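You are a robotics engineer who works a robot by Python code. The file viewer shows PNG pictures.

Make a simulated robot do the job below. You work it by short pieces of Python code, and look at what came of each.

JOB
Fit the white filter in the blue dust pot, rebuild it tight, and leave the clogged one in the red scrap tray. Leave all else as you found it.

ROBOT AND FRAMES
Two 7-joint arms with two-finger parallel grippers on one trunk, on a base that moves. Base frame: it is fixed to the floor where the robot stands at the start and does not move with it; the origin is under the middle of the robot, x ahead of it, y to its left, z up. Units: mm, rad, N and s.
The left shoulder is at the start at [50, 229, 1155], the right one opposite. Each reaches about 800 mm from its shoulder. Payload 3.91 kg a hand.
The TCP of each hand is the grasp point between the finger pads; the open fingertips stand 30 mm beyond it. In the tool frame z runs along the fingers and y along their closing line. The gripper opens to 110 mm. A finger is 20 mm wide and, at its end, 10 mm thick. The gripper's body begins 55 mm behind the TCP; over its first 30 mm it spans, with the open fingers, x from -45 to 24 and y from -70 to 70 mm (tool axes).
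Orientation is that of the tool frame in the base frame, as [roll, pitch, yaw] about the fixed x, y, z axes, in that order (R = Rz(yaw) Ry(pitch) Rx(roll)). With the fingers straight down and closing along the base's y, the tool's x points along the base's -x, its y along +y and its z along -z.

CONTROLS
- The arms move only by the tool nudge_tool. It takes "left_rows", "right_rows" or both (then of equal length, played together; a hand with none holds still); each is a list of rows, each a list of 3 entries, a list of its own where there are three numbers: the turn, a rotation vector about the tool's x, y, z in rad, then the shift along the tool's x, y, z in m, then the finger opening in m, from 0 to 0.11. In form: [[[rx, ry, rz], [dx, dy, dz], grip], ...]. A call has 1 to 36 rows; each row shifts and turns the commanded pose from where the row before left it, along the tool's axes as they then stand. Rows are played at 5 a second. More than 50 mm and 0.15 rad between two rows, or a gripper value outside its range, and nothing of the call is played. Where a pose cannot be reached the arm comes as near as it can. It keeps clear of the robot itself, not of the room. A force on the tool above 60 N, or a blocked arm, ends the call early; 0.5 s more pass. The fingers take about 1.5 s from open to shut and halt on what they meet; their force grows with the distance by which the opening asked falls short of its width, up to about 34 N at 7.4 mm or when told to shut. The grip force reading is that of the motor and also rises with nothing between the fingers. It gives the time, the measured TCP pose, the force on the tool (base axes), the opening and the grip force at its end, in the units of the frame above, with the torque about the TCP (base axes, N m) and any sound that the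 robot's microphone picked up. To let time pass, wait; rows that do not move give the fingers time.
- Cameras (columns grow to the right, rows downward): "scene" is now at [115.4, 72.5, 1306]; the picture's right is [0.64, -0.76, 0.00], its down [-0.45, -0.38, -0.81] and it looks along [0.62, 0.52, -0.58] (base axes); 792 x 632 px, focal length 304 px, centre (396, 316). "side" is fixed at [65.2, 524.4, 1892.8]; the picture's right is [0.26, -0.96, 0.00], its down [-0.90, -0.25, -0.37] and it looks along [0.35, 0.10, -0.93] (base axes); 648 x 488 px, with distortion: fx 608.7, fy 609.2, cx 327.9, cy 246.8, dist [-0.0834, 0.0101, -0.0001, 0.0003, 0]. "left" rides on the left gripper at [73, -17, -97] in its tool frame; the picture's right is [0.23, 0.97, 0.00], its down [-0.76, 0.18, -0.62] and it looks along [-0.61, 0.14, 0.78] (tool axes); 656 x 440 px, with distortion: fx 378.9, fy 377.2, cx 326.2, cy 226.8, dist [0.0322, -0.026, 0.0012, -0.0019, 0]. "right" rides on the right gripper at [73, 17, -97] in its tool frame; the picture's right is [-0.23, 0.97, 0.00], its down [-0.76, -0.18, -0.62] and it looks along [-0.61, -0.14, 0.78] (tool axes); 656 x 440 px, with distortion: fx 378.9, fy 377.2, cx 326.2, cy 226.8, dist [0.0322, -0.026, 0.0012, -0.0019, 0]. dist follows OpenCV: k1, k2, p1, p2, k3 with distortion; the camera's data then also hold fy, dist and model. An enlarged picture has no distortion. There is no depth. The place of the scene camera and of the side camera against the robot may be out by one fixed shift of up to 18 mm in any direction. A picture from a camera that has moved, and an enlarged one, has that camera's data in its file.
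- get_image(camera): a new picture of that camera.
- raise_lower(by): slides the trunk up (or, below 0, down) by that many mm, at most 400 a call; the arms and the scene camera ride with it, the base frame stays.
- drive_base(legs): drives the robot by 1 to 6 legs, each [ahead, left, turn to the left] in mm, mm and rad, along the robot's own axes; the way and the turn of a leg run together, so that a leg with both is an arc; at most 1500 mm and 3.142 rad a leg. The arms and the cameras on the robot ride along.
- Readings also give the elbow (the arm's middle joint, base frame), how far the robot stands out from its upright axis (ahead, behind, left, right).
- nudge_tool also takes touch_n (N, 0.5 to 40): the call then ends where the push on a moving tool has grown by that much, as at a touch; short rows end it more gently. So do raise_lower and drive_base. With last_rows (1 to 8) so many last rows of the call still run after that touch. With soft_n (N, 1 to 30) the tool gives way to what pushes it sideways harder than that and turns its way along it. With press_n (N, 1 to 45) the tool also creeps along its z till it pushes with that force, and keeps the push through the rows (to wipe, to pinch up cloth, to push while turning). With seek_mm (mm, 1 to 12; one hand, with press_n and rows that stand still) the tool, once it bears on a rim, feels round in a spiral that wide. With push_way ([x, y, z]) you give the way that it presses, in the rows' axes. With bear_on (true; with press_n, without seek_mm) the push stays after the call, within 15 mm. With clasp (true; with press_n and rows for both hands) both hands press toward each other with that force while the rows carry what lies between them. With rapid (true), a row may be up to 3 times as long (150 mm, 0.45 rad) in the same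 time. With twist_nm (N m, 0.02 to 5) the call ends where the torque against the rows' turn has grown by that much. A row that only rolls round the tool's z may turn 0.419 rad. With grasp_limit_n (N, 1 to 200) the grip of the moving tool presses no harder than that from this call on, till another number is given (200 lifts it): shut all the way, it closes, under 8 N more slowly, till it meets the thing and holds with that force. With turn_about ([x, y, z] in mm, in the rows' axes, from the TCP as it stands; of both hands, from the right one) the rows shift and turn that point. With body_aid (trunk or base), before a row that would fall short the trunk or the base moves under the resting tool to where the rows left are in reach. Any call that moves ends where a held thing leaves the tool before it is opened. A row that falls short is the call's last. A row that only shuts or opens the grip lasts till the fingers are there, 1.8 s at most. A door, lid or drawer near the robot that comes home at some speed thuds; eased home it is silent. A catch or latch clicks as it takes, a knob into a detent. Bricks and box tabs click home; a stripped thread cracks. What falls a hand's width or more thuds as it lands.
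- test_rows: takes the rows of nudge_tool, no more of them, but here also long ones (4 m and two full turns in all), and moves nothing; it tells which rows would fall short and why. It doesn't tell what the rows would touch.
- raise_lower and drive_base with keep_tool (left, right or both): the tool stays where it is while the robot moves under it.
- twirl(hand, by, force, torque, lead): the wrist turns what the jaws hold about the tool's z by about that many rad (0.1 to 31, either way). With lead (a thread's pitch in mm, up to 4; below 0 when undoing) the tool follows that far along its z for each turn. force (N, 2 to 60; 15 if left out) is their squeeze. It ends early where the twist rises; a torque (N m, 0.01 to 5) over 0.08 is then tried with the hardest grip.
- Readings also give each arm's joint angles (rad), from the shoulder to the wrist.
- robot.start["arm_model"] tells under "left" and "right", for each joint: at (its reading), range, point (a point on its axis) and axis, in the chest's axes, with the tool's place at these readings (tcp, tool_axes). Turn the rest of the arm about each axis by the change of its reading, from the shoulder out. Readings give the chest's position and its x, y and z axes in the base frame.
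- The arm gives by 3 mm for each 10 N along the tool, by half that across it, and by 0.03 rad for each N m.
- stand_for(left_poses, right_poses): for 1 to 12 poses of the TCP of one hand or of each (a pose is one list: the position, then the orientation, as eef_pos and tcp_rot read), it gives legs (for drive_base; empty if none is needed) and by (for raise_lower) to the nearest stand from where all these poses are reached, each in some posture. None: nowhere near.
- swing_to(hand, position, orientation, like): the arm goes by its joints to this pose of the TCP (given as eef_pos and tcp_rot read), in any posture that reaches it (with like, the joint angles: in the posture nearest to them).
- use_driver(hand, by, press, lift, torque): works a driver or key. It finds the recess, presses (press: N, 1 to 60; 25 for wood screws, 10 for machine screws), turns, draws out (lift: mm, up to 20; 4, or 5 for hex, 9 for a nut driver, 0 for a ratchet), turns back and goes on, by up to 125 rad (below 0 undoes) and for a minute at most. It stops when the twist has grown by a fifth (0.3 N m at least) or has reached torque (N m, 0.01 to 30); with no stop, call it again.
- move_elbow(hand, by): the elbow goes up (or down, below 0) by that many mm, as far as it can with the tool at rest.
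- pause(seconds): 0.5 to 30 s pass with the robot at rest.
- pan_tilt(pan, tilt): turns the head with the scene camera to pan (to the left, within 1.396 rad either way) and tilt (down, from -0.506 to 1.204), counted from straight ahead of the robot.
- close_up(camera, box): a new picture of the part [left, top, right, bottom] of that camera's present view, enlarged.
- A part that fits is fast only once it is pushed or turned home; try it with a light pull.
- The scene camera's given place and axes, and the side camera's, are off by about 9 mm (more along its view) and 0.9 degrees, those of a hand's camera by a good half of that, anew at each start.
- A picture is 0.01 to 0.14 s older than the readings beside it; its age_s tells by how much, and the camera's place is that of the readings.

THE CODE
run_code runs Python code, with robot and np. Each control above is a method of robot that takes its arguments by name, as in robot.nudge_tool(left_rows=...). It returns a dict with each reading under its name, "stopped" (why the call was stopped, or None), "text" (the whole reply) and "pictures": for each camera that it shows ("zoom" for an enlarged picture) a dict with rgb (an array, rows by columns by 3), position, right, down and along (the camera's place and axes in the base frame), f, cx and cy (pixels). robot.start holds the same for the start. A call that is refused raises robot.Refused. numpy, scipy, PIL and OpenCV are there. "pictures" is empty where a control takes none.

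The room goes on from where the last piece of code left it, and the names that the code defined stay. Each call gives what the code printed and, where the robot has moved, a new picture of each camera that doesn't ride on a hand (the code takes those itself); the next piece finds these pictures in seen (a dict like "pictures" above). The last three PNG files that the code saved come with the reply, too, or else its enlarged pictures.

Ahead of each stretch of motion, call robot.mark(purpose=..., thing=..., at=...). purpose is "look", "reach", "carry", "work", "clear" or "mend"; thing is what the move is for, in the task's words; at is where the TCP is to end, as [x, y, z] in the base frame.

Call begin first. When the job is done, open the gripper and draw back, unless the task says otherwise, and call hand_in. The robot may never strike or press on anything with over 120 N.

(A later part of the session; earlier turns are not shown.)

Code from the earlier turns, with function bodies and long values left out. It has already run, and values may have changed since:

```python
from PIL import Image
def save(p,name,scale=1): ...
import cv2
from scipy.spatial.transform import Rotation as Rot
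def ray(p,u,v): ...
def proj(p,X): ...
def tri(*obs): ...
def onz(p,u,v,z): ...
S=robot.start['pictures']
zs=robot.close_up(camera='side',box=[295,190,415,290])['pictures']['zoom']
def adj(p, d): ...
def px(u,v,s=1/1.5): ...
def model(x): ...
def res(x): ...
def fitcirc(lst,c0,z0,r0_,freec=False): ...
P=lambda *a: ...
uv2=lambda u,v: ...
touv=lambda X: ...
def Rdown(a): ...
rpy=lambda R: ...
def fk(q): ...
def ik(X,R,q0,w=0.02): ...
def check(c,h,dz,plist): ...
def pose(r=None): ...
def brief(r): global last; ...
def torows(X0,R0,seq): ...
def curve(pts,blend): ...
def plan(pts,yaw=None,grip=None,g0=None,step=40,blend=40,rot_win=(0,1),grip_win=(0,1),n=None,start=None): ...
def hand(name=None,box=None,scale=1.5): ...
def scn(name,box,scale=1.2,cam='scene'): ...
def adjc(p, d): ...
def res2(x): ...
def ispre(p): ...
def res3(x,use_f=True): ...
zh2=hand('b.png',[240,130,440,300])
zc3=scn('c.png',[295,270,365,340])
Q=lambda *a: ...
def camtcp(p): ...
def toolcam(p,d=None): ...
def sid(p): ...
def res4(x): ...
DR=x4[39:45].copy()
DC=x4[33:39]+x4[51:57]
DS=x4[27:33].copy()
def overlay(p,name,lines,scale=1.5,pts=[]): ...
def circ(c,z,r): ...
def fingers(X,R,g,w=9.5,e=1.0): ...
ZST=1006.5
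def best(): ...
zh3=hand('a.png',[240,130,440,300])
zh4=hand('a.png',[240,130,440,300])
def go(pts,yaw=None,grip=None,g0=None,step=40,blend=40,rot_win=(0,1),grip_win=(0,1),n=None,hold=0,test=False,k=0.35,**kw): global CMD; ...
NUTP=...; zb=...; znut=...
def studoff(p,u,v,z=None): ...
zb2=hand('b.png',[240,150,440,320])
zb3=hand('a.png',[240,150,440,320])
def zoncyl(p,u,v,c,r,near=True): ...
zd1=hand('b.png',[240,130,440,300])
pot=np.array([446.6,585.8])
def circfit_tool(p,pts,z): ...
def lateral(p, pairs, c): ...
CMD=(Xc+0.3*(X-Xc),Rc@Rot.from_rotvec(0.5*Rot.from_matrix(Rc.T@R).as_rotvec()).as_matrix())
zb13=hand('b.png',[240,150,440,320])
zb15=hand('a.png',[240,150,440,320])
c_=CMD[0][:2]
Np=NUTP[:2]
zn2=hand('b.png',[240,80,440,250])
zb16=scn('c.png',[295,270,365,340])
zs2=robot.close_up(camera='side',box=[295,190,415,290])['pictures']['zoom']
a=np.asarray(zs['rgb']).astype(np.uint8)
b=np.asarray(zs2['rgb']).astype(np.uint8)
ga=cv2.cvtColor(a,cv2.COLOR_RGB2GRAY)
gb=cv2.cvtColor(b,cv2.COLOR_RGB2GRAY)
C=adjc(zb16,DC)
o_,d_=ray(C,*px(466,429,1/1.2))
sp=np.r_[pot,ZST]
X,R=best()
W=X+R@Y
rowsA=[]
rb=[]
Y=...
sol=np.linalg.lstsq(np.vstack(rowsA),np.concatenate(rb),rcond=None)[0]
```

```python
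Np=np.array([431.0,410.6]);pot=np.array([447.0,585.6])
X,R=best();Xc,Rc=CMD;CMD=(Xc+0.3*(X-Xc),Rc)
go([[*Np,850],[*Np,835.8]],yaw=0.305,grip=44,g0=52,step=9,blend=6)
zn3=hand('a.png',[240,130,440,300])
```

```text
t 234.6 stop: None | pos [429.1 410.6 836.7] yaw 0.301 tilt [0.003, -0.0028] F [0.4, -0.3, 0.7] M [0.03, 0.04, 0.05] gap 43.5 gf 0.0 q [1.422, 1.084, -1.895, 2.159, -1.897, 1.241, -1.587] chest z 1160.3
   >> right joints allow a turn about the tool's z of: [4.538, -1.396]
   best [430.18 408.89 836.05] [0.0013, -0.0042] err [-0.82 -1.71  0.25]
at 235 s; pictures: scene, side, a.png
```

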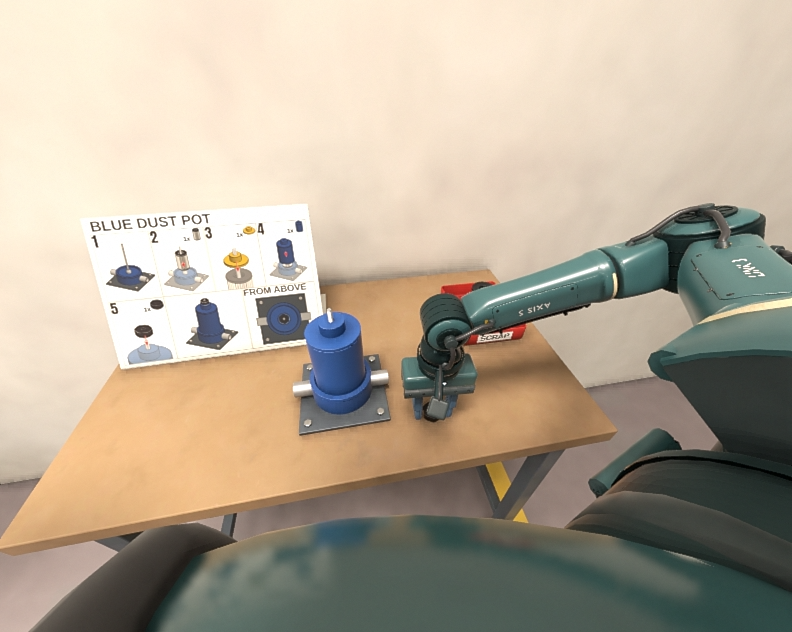

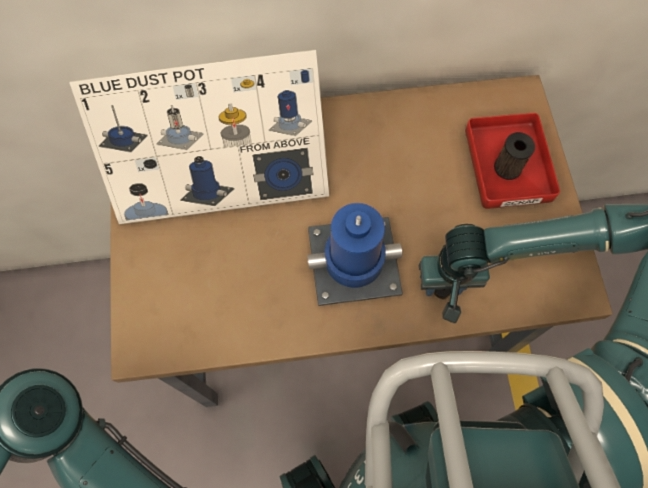

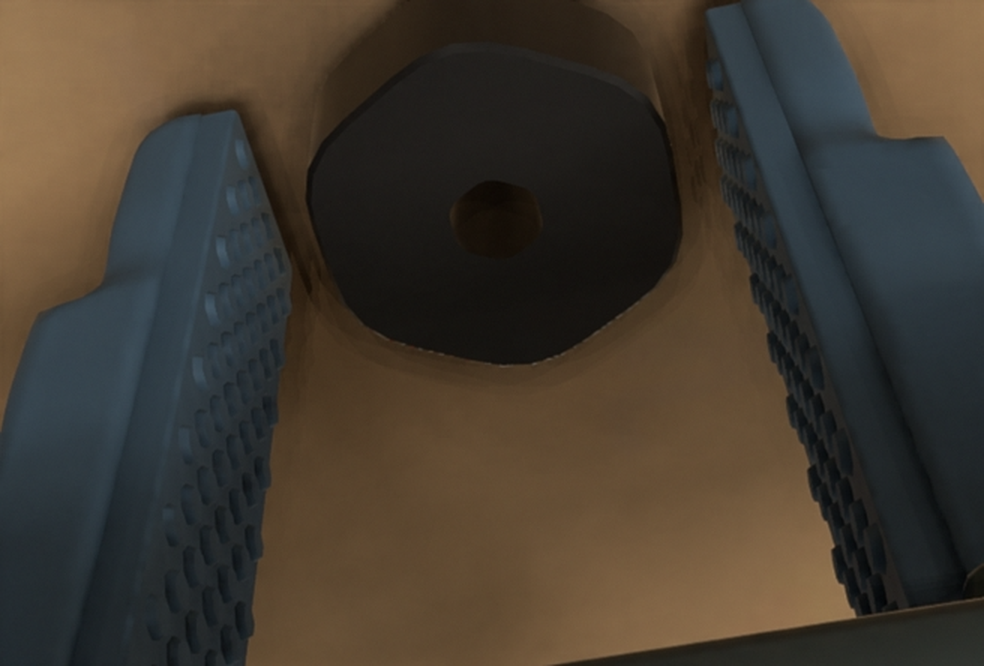

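```python
robot.mark(purpose='carry',thing='black nut onto the stud',at=[*map(float,pot),1024])
r=brief(robot.nudge_tool(right_rows=[[[0,0,0],[0,0,0],0.0]],grasp_limit_n=25))
if 33<r['right_finger_gap']<37:
    go([[*Np,1066],[*pot,1074],[*pot,1049]],yaw=1.26,grip=0,blend=[95,22],rot_win=(.15,.85),step=36,test=True)
    zn4=hand('a.png',[240,80,440,250]);zn5=scn('c.png',[305,285,355,335])
```

```text
t 235.8 stop: None | pos [429.1 410.7 836.8] yaw 0.303 tilt [0.003, -0.0028] F [-0.4, 0.7, -0.8] M [-0.01, -0.02, 0.03] gap 35.1 gf 20.4 q [1.422, 1.084, -1.894, 2.159, -1.897, 1.241, -1.587] chest z 1160.3
   >> right joints allow a turn about the tool's z of: [4.538, -1.396]
t 239.1 stop: None | pos [ 446.5  585.  1050.9] yaw 1.259 tilt [-0.0003, 0.0043] F [-0.4, -0.4, 0.5] M [0.0, -0.03, -0.01] gap 35.1 gf 20.6 q [1.794, 0.581, -1.607, 1.667, -1.377, 1.634, -2.597] chest z 1157.1
   >> right joints allow a turn about the tool's z of: [5.934, -0.349]
   best [ 446.85  584.25 1050.52] [0.0004, 0.0043] err [-0.15 -1.35  1.52]
at 239 s; pictures: scene, side, a.png, c.png
```

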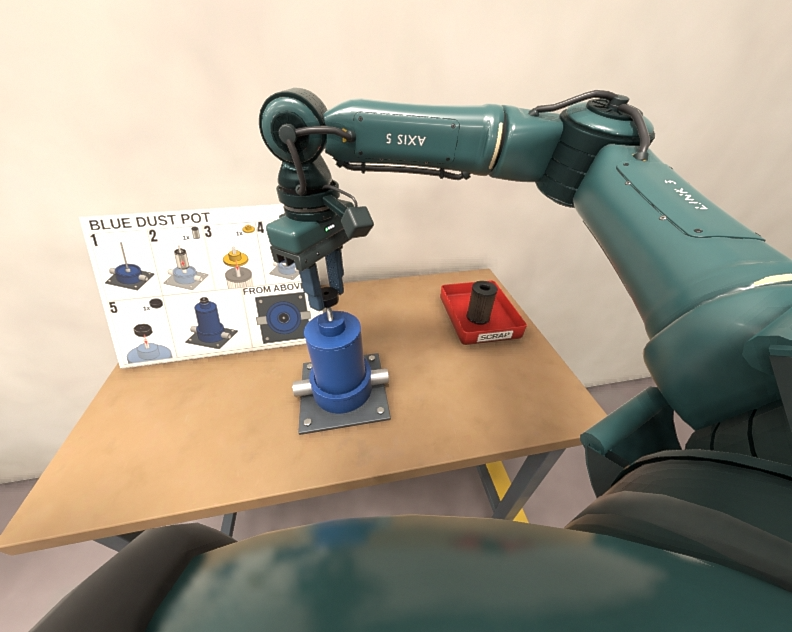

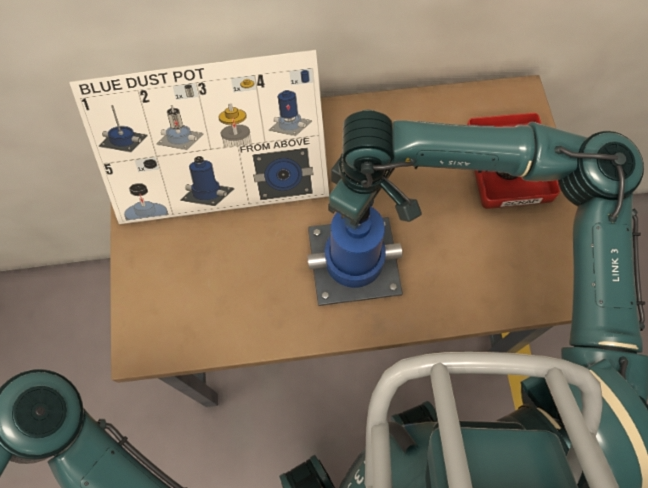

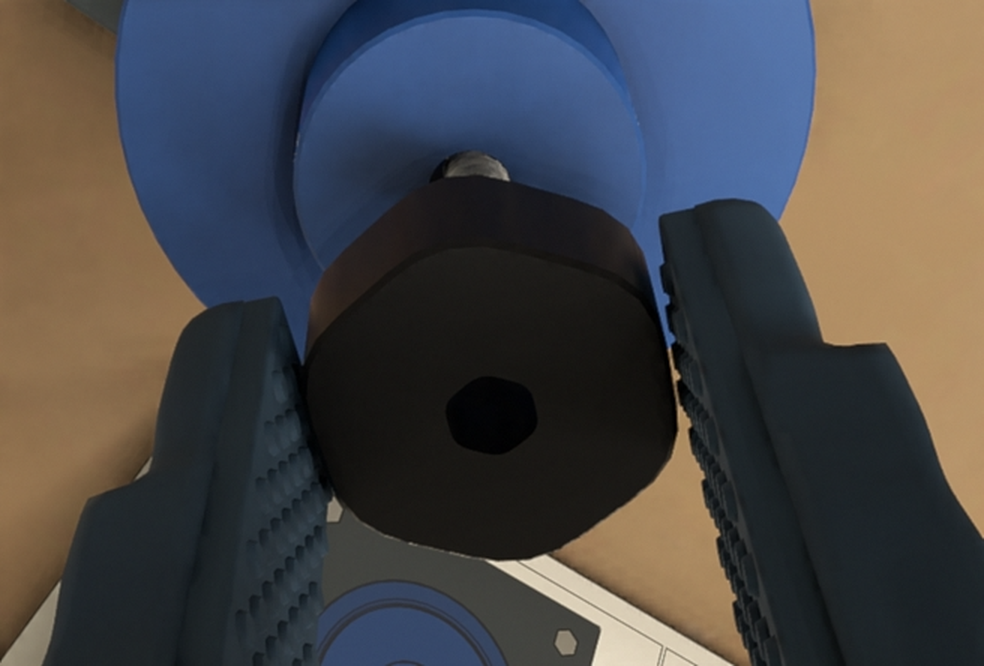

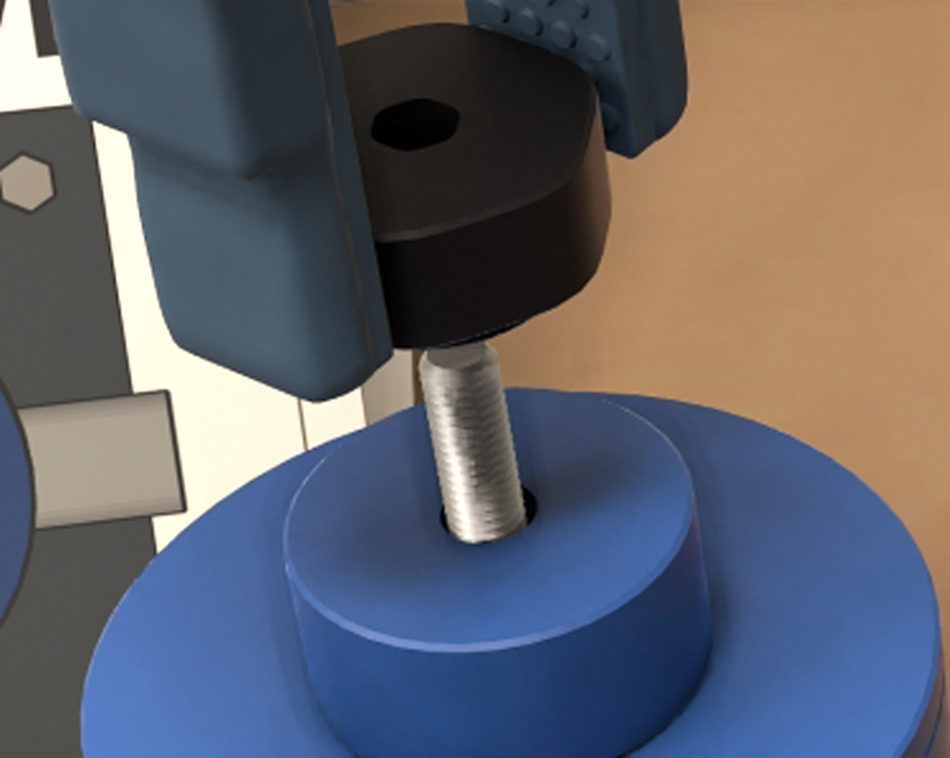

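```python
X,R=best();Yn=onz(toolcam(zn4),*px(492,415),16.4);nc=(X+R@Yn)[:2];print(Yn,nc)
C=adjc(zn5,DC)
a,nrm=lateral(C,Q((371,130),(460,118)),pot);b,_=lateral(C,Q((421,375),(500,365)),pot)
Hh=adjc(zn4,DR);a2,n2=lateral(Hh,P((443,176),(510,178)),nc);a3,_=lateral(Hh,P((446,415),(538,415)),nc)
print(a.mean(),b.mean(),a2,a2.mean(),a3.mean(),nrm,n2)
off=np.linalg.solve(np.array([nrm,n2]),[b.mean()-a.mean(),a2.mean()-a3.mean()]);print('stud - nut',off,'by pot',pot-(X+R@(Yn-[0.86,0,0]))[:2])
```

```text
[ 0.34  0.21 16.4 ] [446.56 584.06]
-0.06714898257387203 0.031008651158355383 [ 4.04 -3.86] 0.0930542314444962 0.23753388847115886 [ 0.45 -0.89] [ 0.92 -0.39]
stud - nut [-0.26 -0.24] by pot [0.18 0.72]
at 239 s; pictures: none, as the robot has not moved
```

```python
Xc,Rc=CMD;print(Xc)
tgt=X[:2]+np.array([0,0.2]);CMD=(Xc+0.6*(X-Xc),Rc@Rot.from_rotvec(0.4*Rot.from_matrix(Rc.T@R).as_rotvec()).as_matrix())
r=go([[*tgt,1019]],yaw=1.26,grip=0,step=2.5,touch_n=4)
zn6=hand('a.png',[240,130,440,300]);zn7=scn('c.png',[305,285,355,335])
```

```text
[ 446.95  585.13 1049.53]
t 242.2 stop: stopped in row 13 (right hand): the force on the tool changed by as much as was asked; the commanded pose now lies on the row's line, as far along as the tool got | pos [ 446.8  585.  1025.2] yaw 1.259 tilt [0.001, 0.0018] F [0.0, -0.1, 0.3] M [-0.04, -0.04, -0.01] gap 35.1 gf 20.6 q [1.754, 0.586, -1.644, 1.688, -1.417, 1.578, -2.588] chest z 1159.7
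   >> right joints allow a turn about the tool's z of: [5.934, -0.349]
   >> stopped in row 13 (right hand): the force on the tool changed by as much as was asked; the commanded pose now lies on the row's line, as far along as the tool got
   best [ 446.64  584.15 1024.58] [-0.0001, 0.0038] err [-0.21 -0.3   5.58]
at 242 s; pictures: scene, side, a.png, c.png
```

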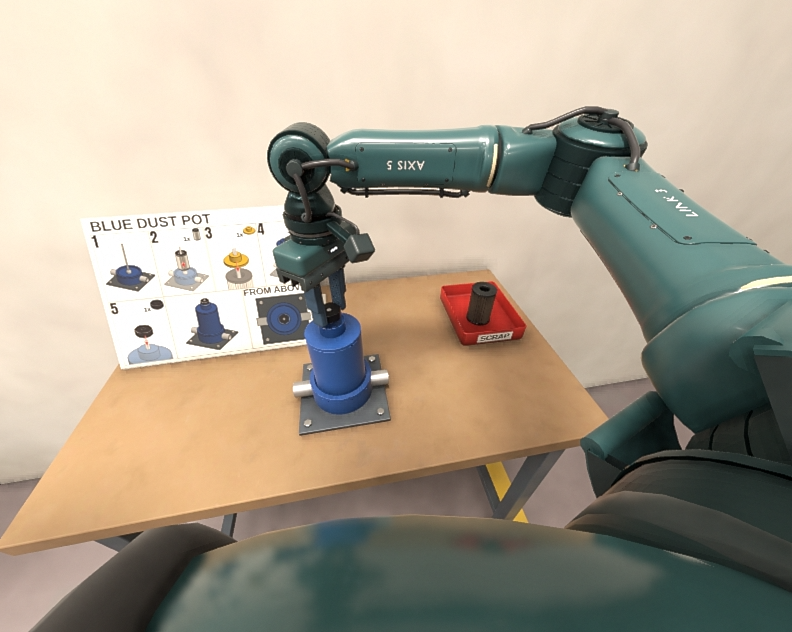

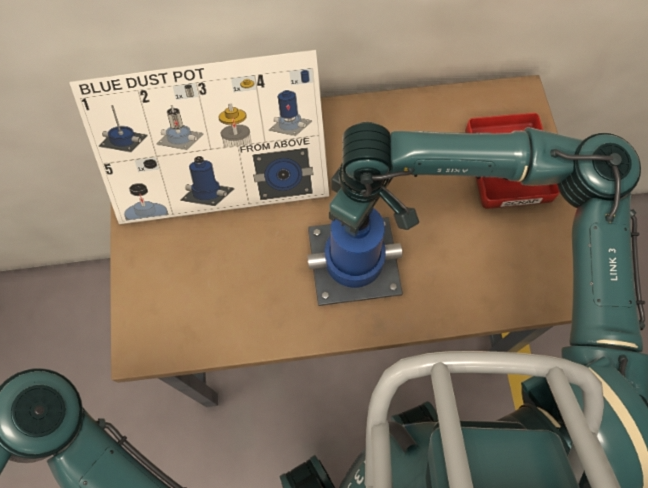

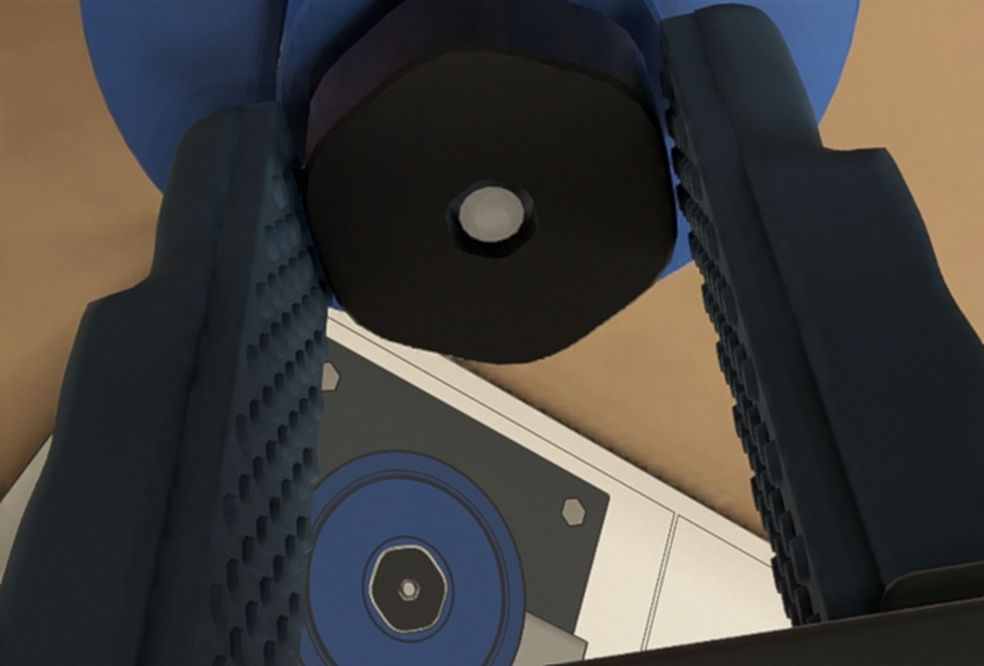

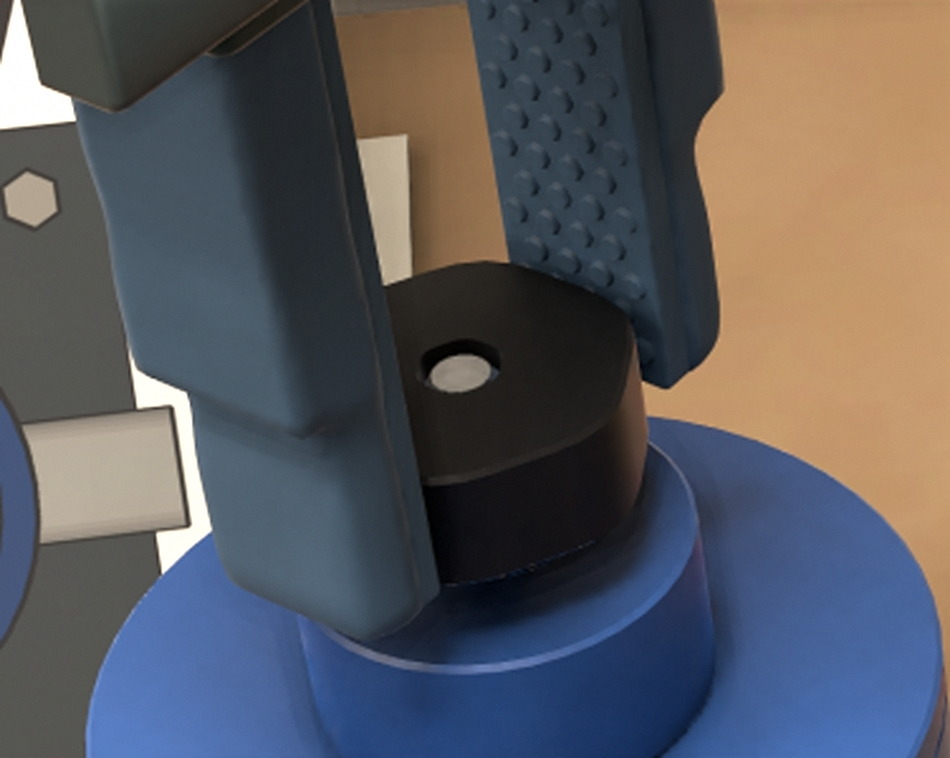

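```python
robot.mark(purpose='work',thing='black nut (screw down tight)',at=[*map(float,pot),1019])
r=robot.twirl(hand='right',by=31,force=15,lead=1.25);brief(r);print(best()[0]);tin=r['fingers rolled']
zn8=hand('a.png',[240,130,440,300]);zn9=scn('c.png',[305,285,355,335])
```

```text
t 304.6 stop: None | pos [ 445.9  586.5 1019.6] yaw 2.125 tilt [0.0056, -0.006] F [0.0, 0.2, -0.5] M [0.01, 0.0, 0.02] gap 54.3 gf 0.0 q [1.508, 0.557, -1.307, 1.679, -1.606, 1.813, 2.84] chest z 1153.8
   >> fingers rolled: 21.118
   >> strokes: 7
[ 447.43  584.94 1021.05]
at 305 s; pictures: scene, side, a.png, c.png
```

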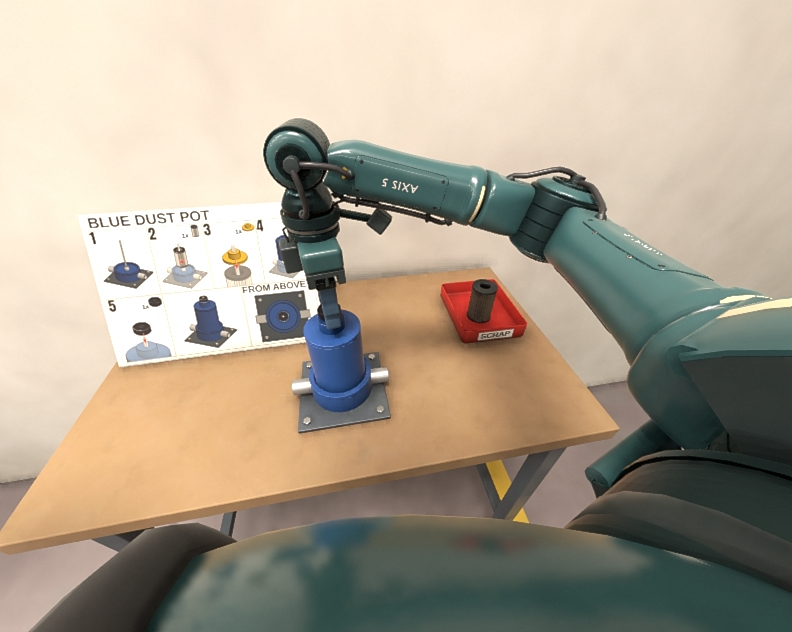

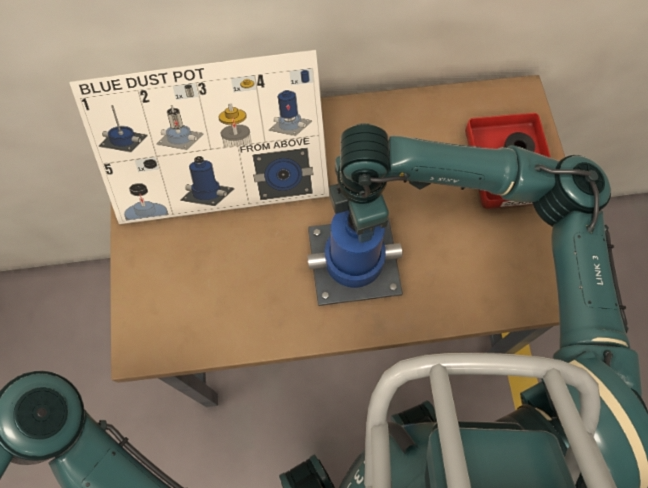

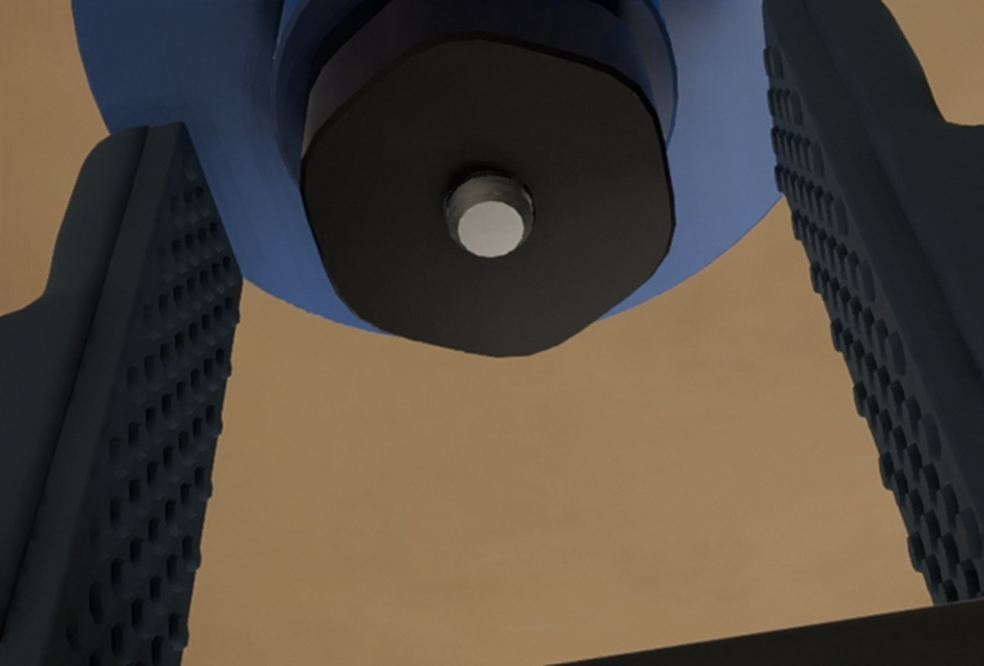

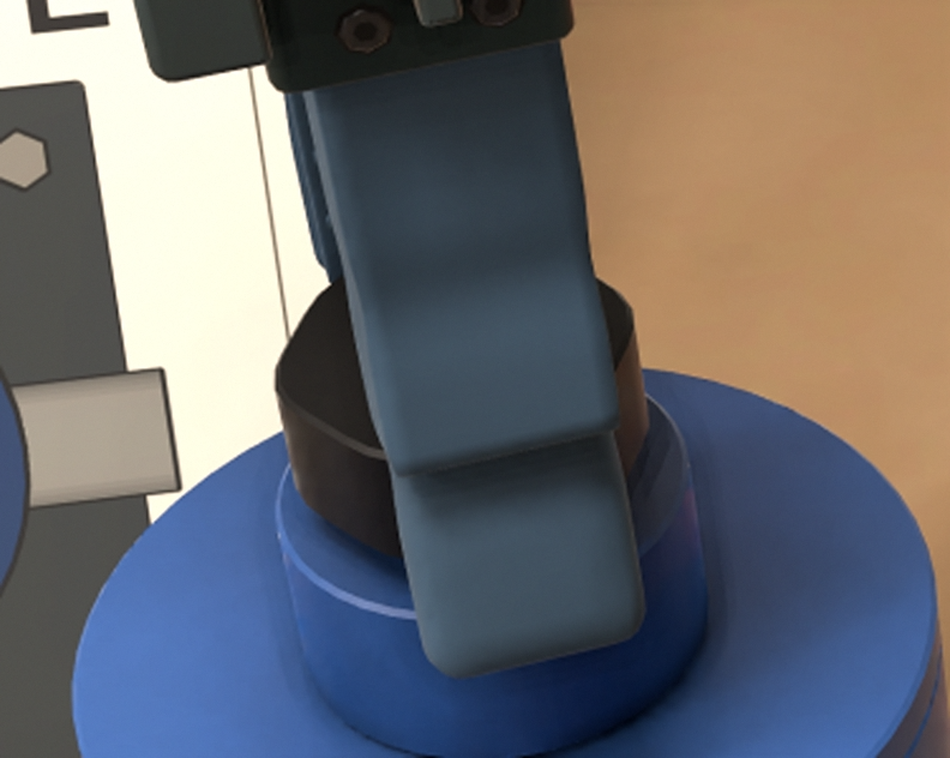

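```python
r=robot.twirl(hand='right',by=12,force=15,lead=1.25,torque=0.8);brief(r);print(best()[0]);tin+=r['fingers rolled'];print(tin)
zn10=hand('a.png',[240,130,440,300]);zn11=scn('c.png',[305,285,355,335])
```

```text
t 357.2 stop: the twist at the wrist rose to the torque asked for | pos [ 446.9  587.4 1019. ] yaw -1.664 tilt [0.0051, -0.0055] F [0.1, 0.3, 0.4] M [0.01, 0.03, -0.02] gap 53.8 gf 0.1 q [1.484, 0.55, -1.279, 1.676, -1.623, 1.827, 0.344] chest z 1153.8
   >> fingers rolled: 6.336
   >> strokes: 6
   >> stopped: the twist at the wrist rose to the torque asked for
[ 446.98  587.02 1018.94]
27.454
at 357 s; pictures: scene, side, a.png, c.png
```

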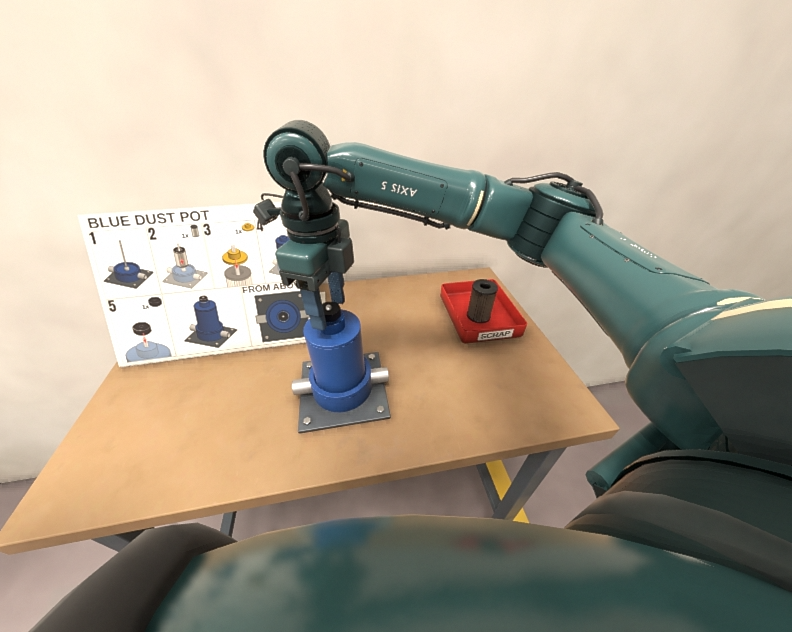

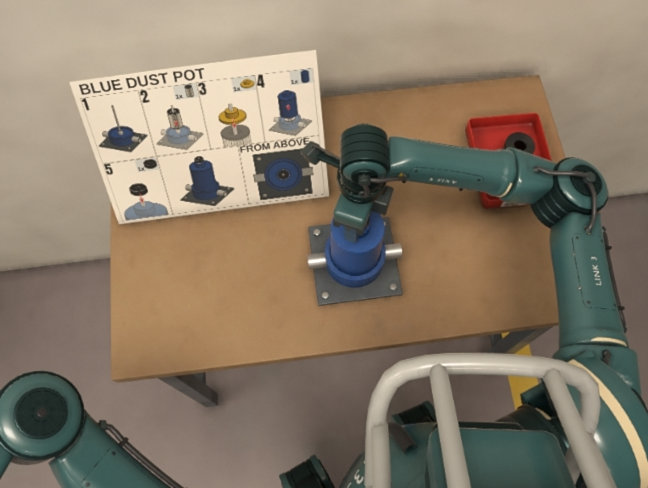

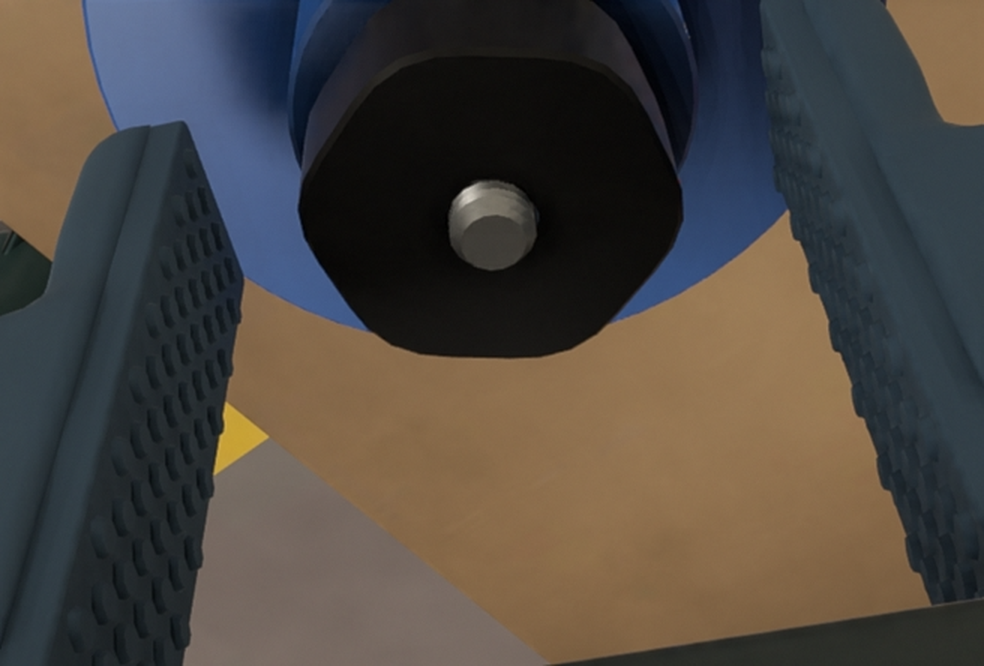

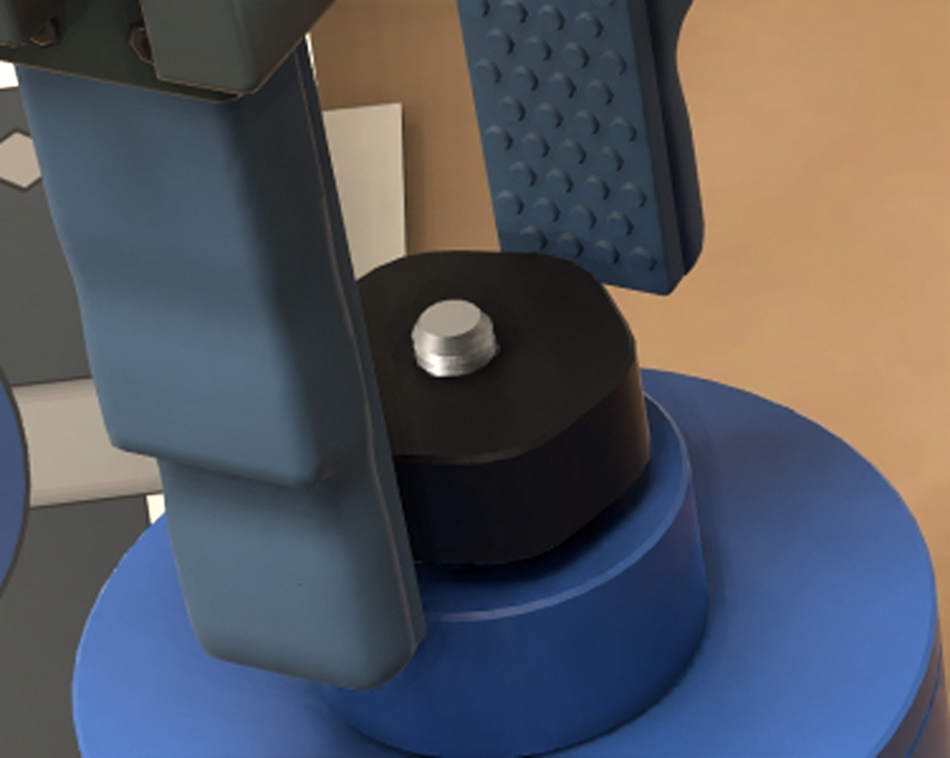

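```python
def crop(p,c,h=60,k=8):
    a=np.asarray(p['rgb']).astype(np.uint8);x,y=int(round(c[0])),int(round(c[1]))
    a=a[y-h:y+h,x-h:x+h].astype(float);a=(255*(a/255)**0.6).astype(np.uint8)
    return cv2.resize(a,None,fx=k,fy=k,interpolation=cv2.INTER_CUBIC)
Image.fromarray(np.hstack([crop(zh3,px(479,230),45,6),crop(zn10,px(493,226),45,6)])).save('a.png')
zc9=robot.close_up(camera='scene',box=[295,270,365,340])['pictures']['zoom']
Image.fromarray(np.hstack([crop(zc3,px(462,425,1/1.2),45,6),crop(zc9,px(458,412,1/1.2),45,6)])).save('b.png')
```

```text
at 357 s; pictures: a.png, b.png
```

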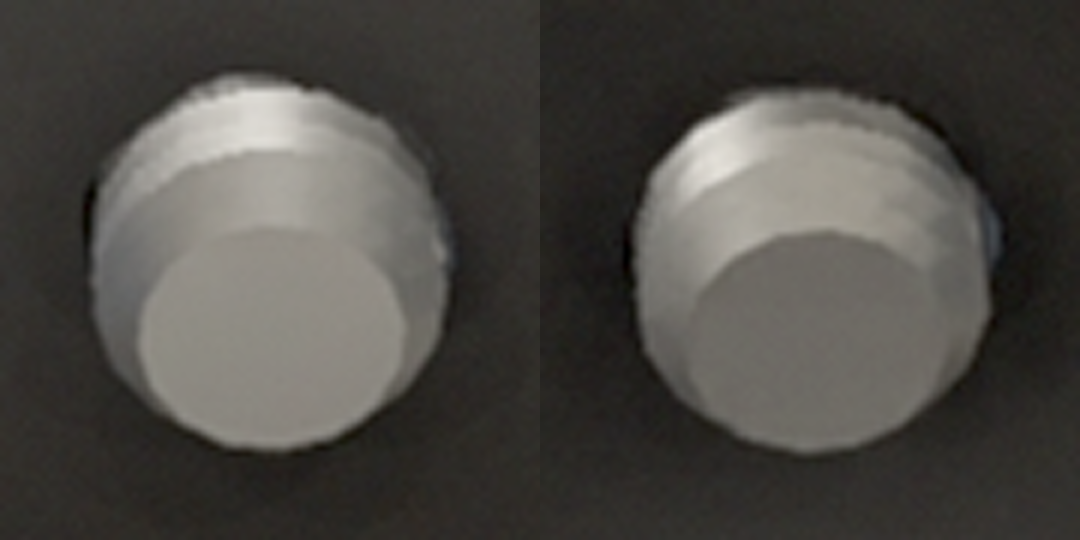

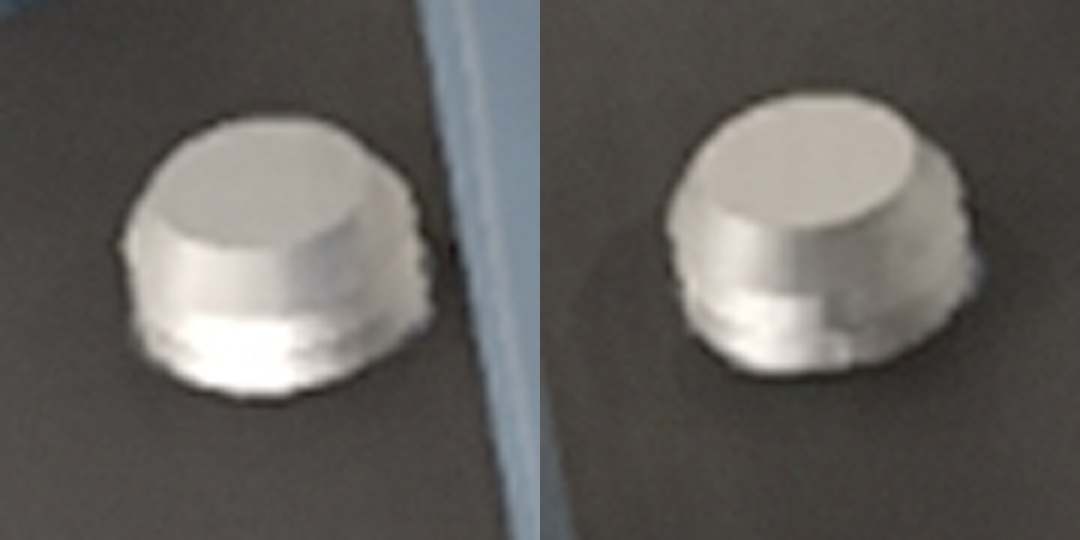

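```python
CMD=best();c_=CMD[0][:2]
robot.mark(purpose='clear',thing='blue dust pot',at=[385,535,1150])
go([[*c_,1110],[385,535,1150]],grip=110,g0=54,blend=45,grip_win=(.15,1),step=36,test=True)
scn('a.png',[270,265,540,440],scale=1.3)
zs3=robot.close_up(camera='side',box=[295,190,415,290])['pictures']['zoom'];save(zs3,'b.png',1.5)
sd=robot.get_image(camera='side')['pictures']['side']
ga=cv2.cvtColor(np.asarray(S['side']['rgb']).astype(np.uint8),cv2.COLOR_RGB2GRAY);gb=cv2.cvtColor(np.asarray(sd['rgb']).astype(np.uint8),cv2.COLOR_RGB2GRAY)
Image.fromarray(np.stack([ga,gb,gb],2)).resize((1296,976),Image.LANCZOS).save('c.png')
```

```text
t 359.3 stop: None | pos [ 386.4  532.9 1150.5] yaw -1.665 tilt [0.0076, -0.0007] F [0.2, 0.0, 0.3] M [-0.02, 0.01, 0.02] gap 107.8 gf 0.1 q [1.988, 0.63, -1.466, 1.843, -1.15, 1.81, 0.517] chest z 1153.9
   >> right joints allow a turn about the tool's z of: [2.967, -3.491]
   best [ 385.84  532.36 1150.51] [0.0089, 0.0017] err [ 0.84 -2.64  0.51]
at 359 s; pictures: scene, side, a.png, b.png, c.png
```

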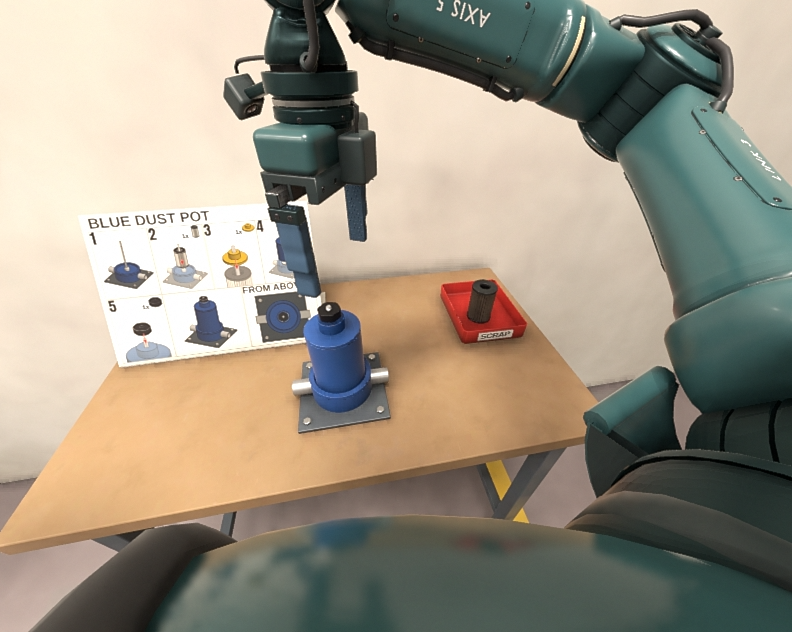

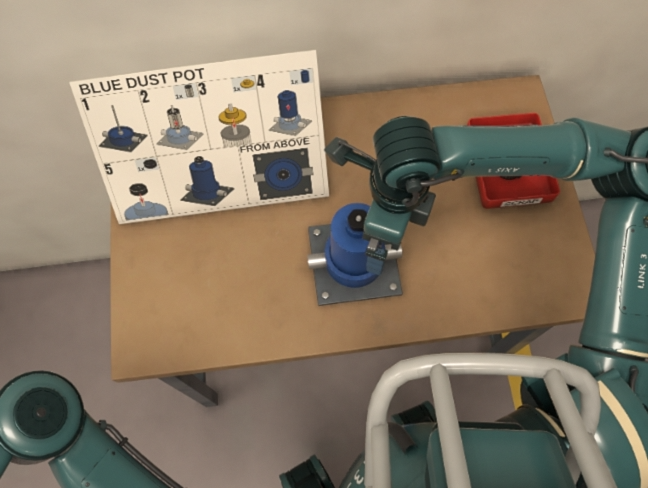

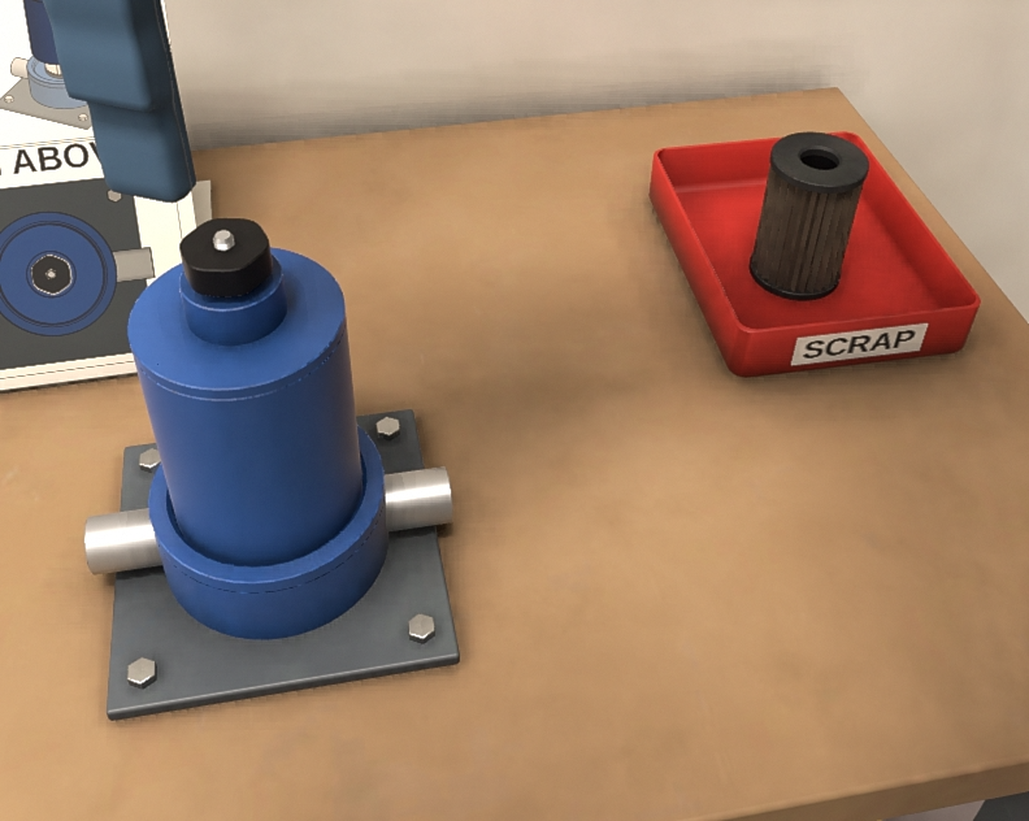

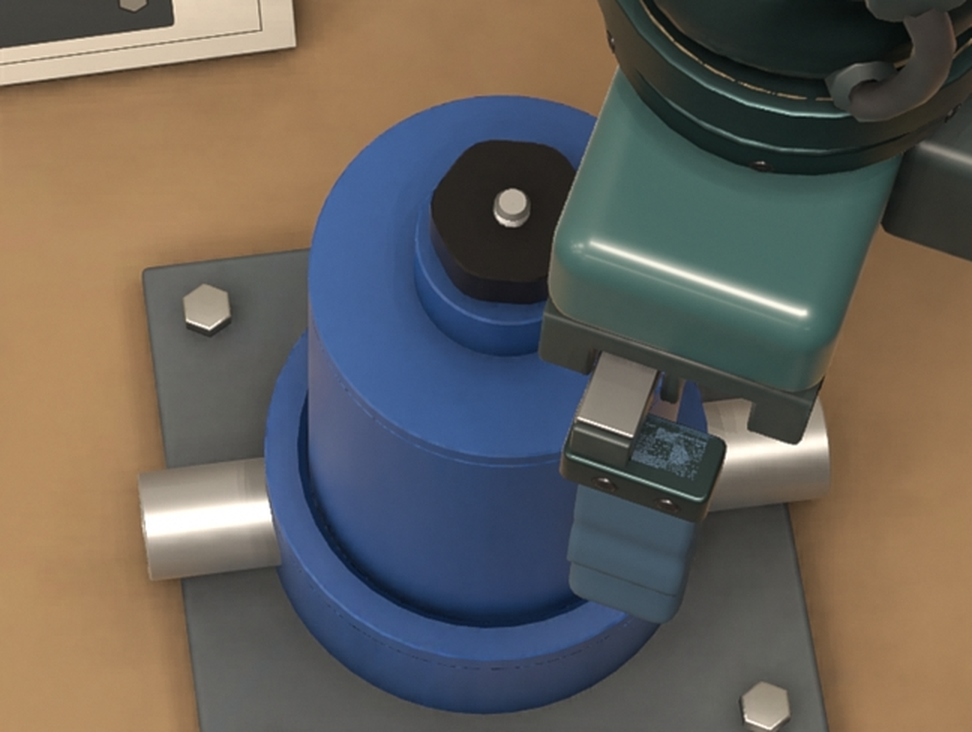

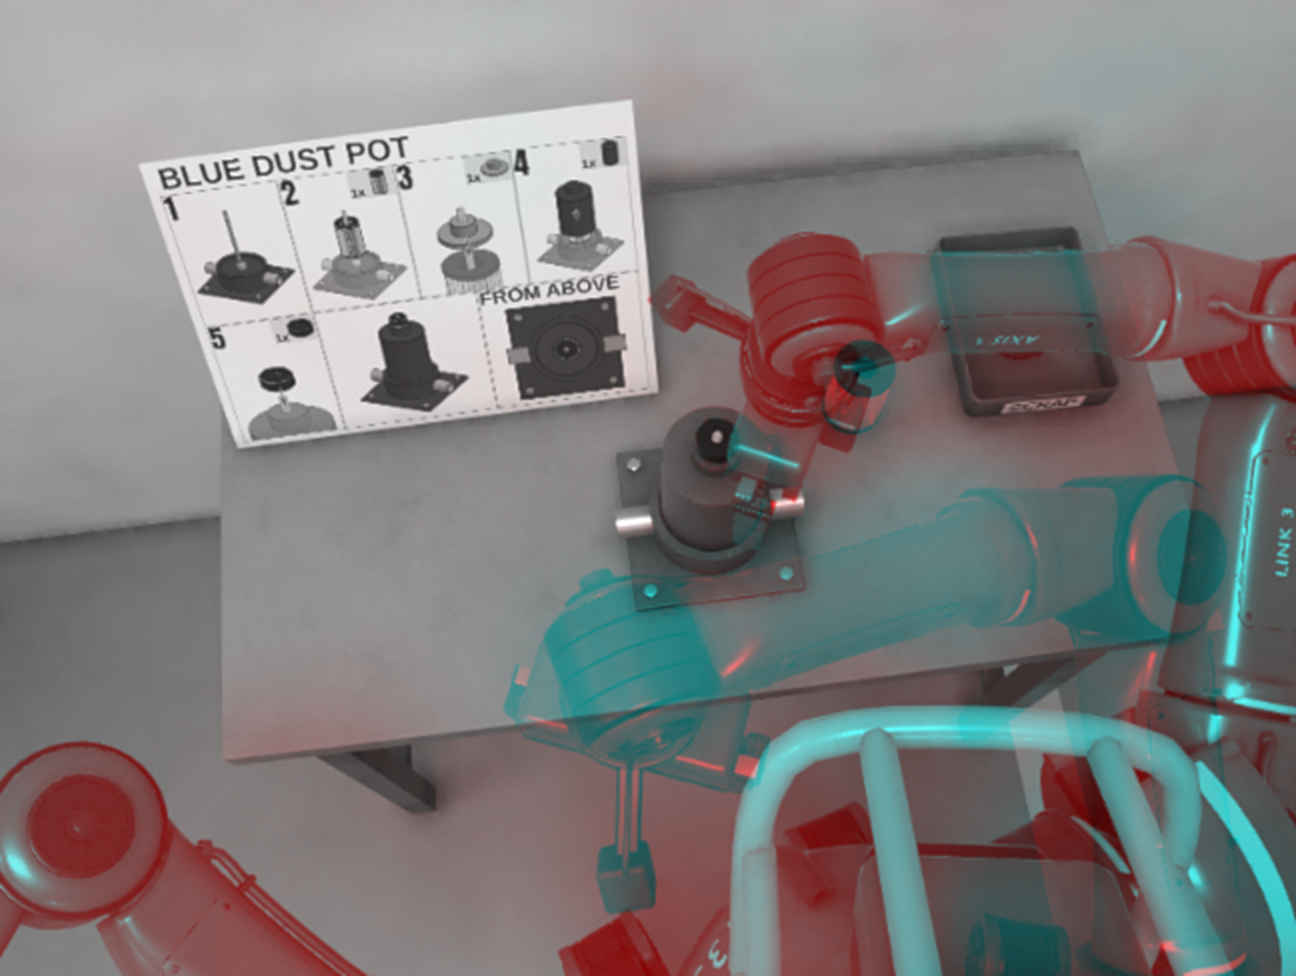

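Request:
hand_in()

```text
Handed in.
```

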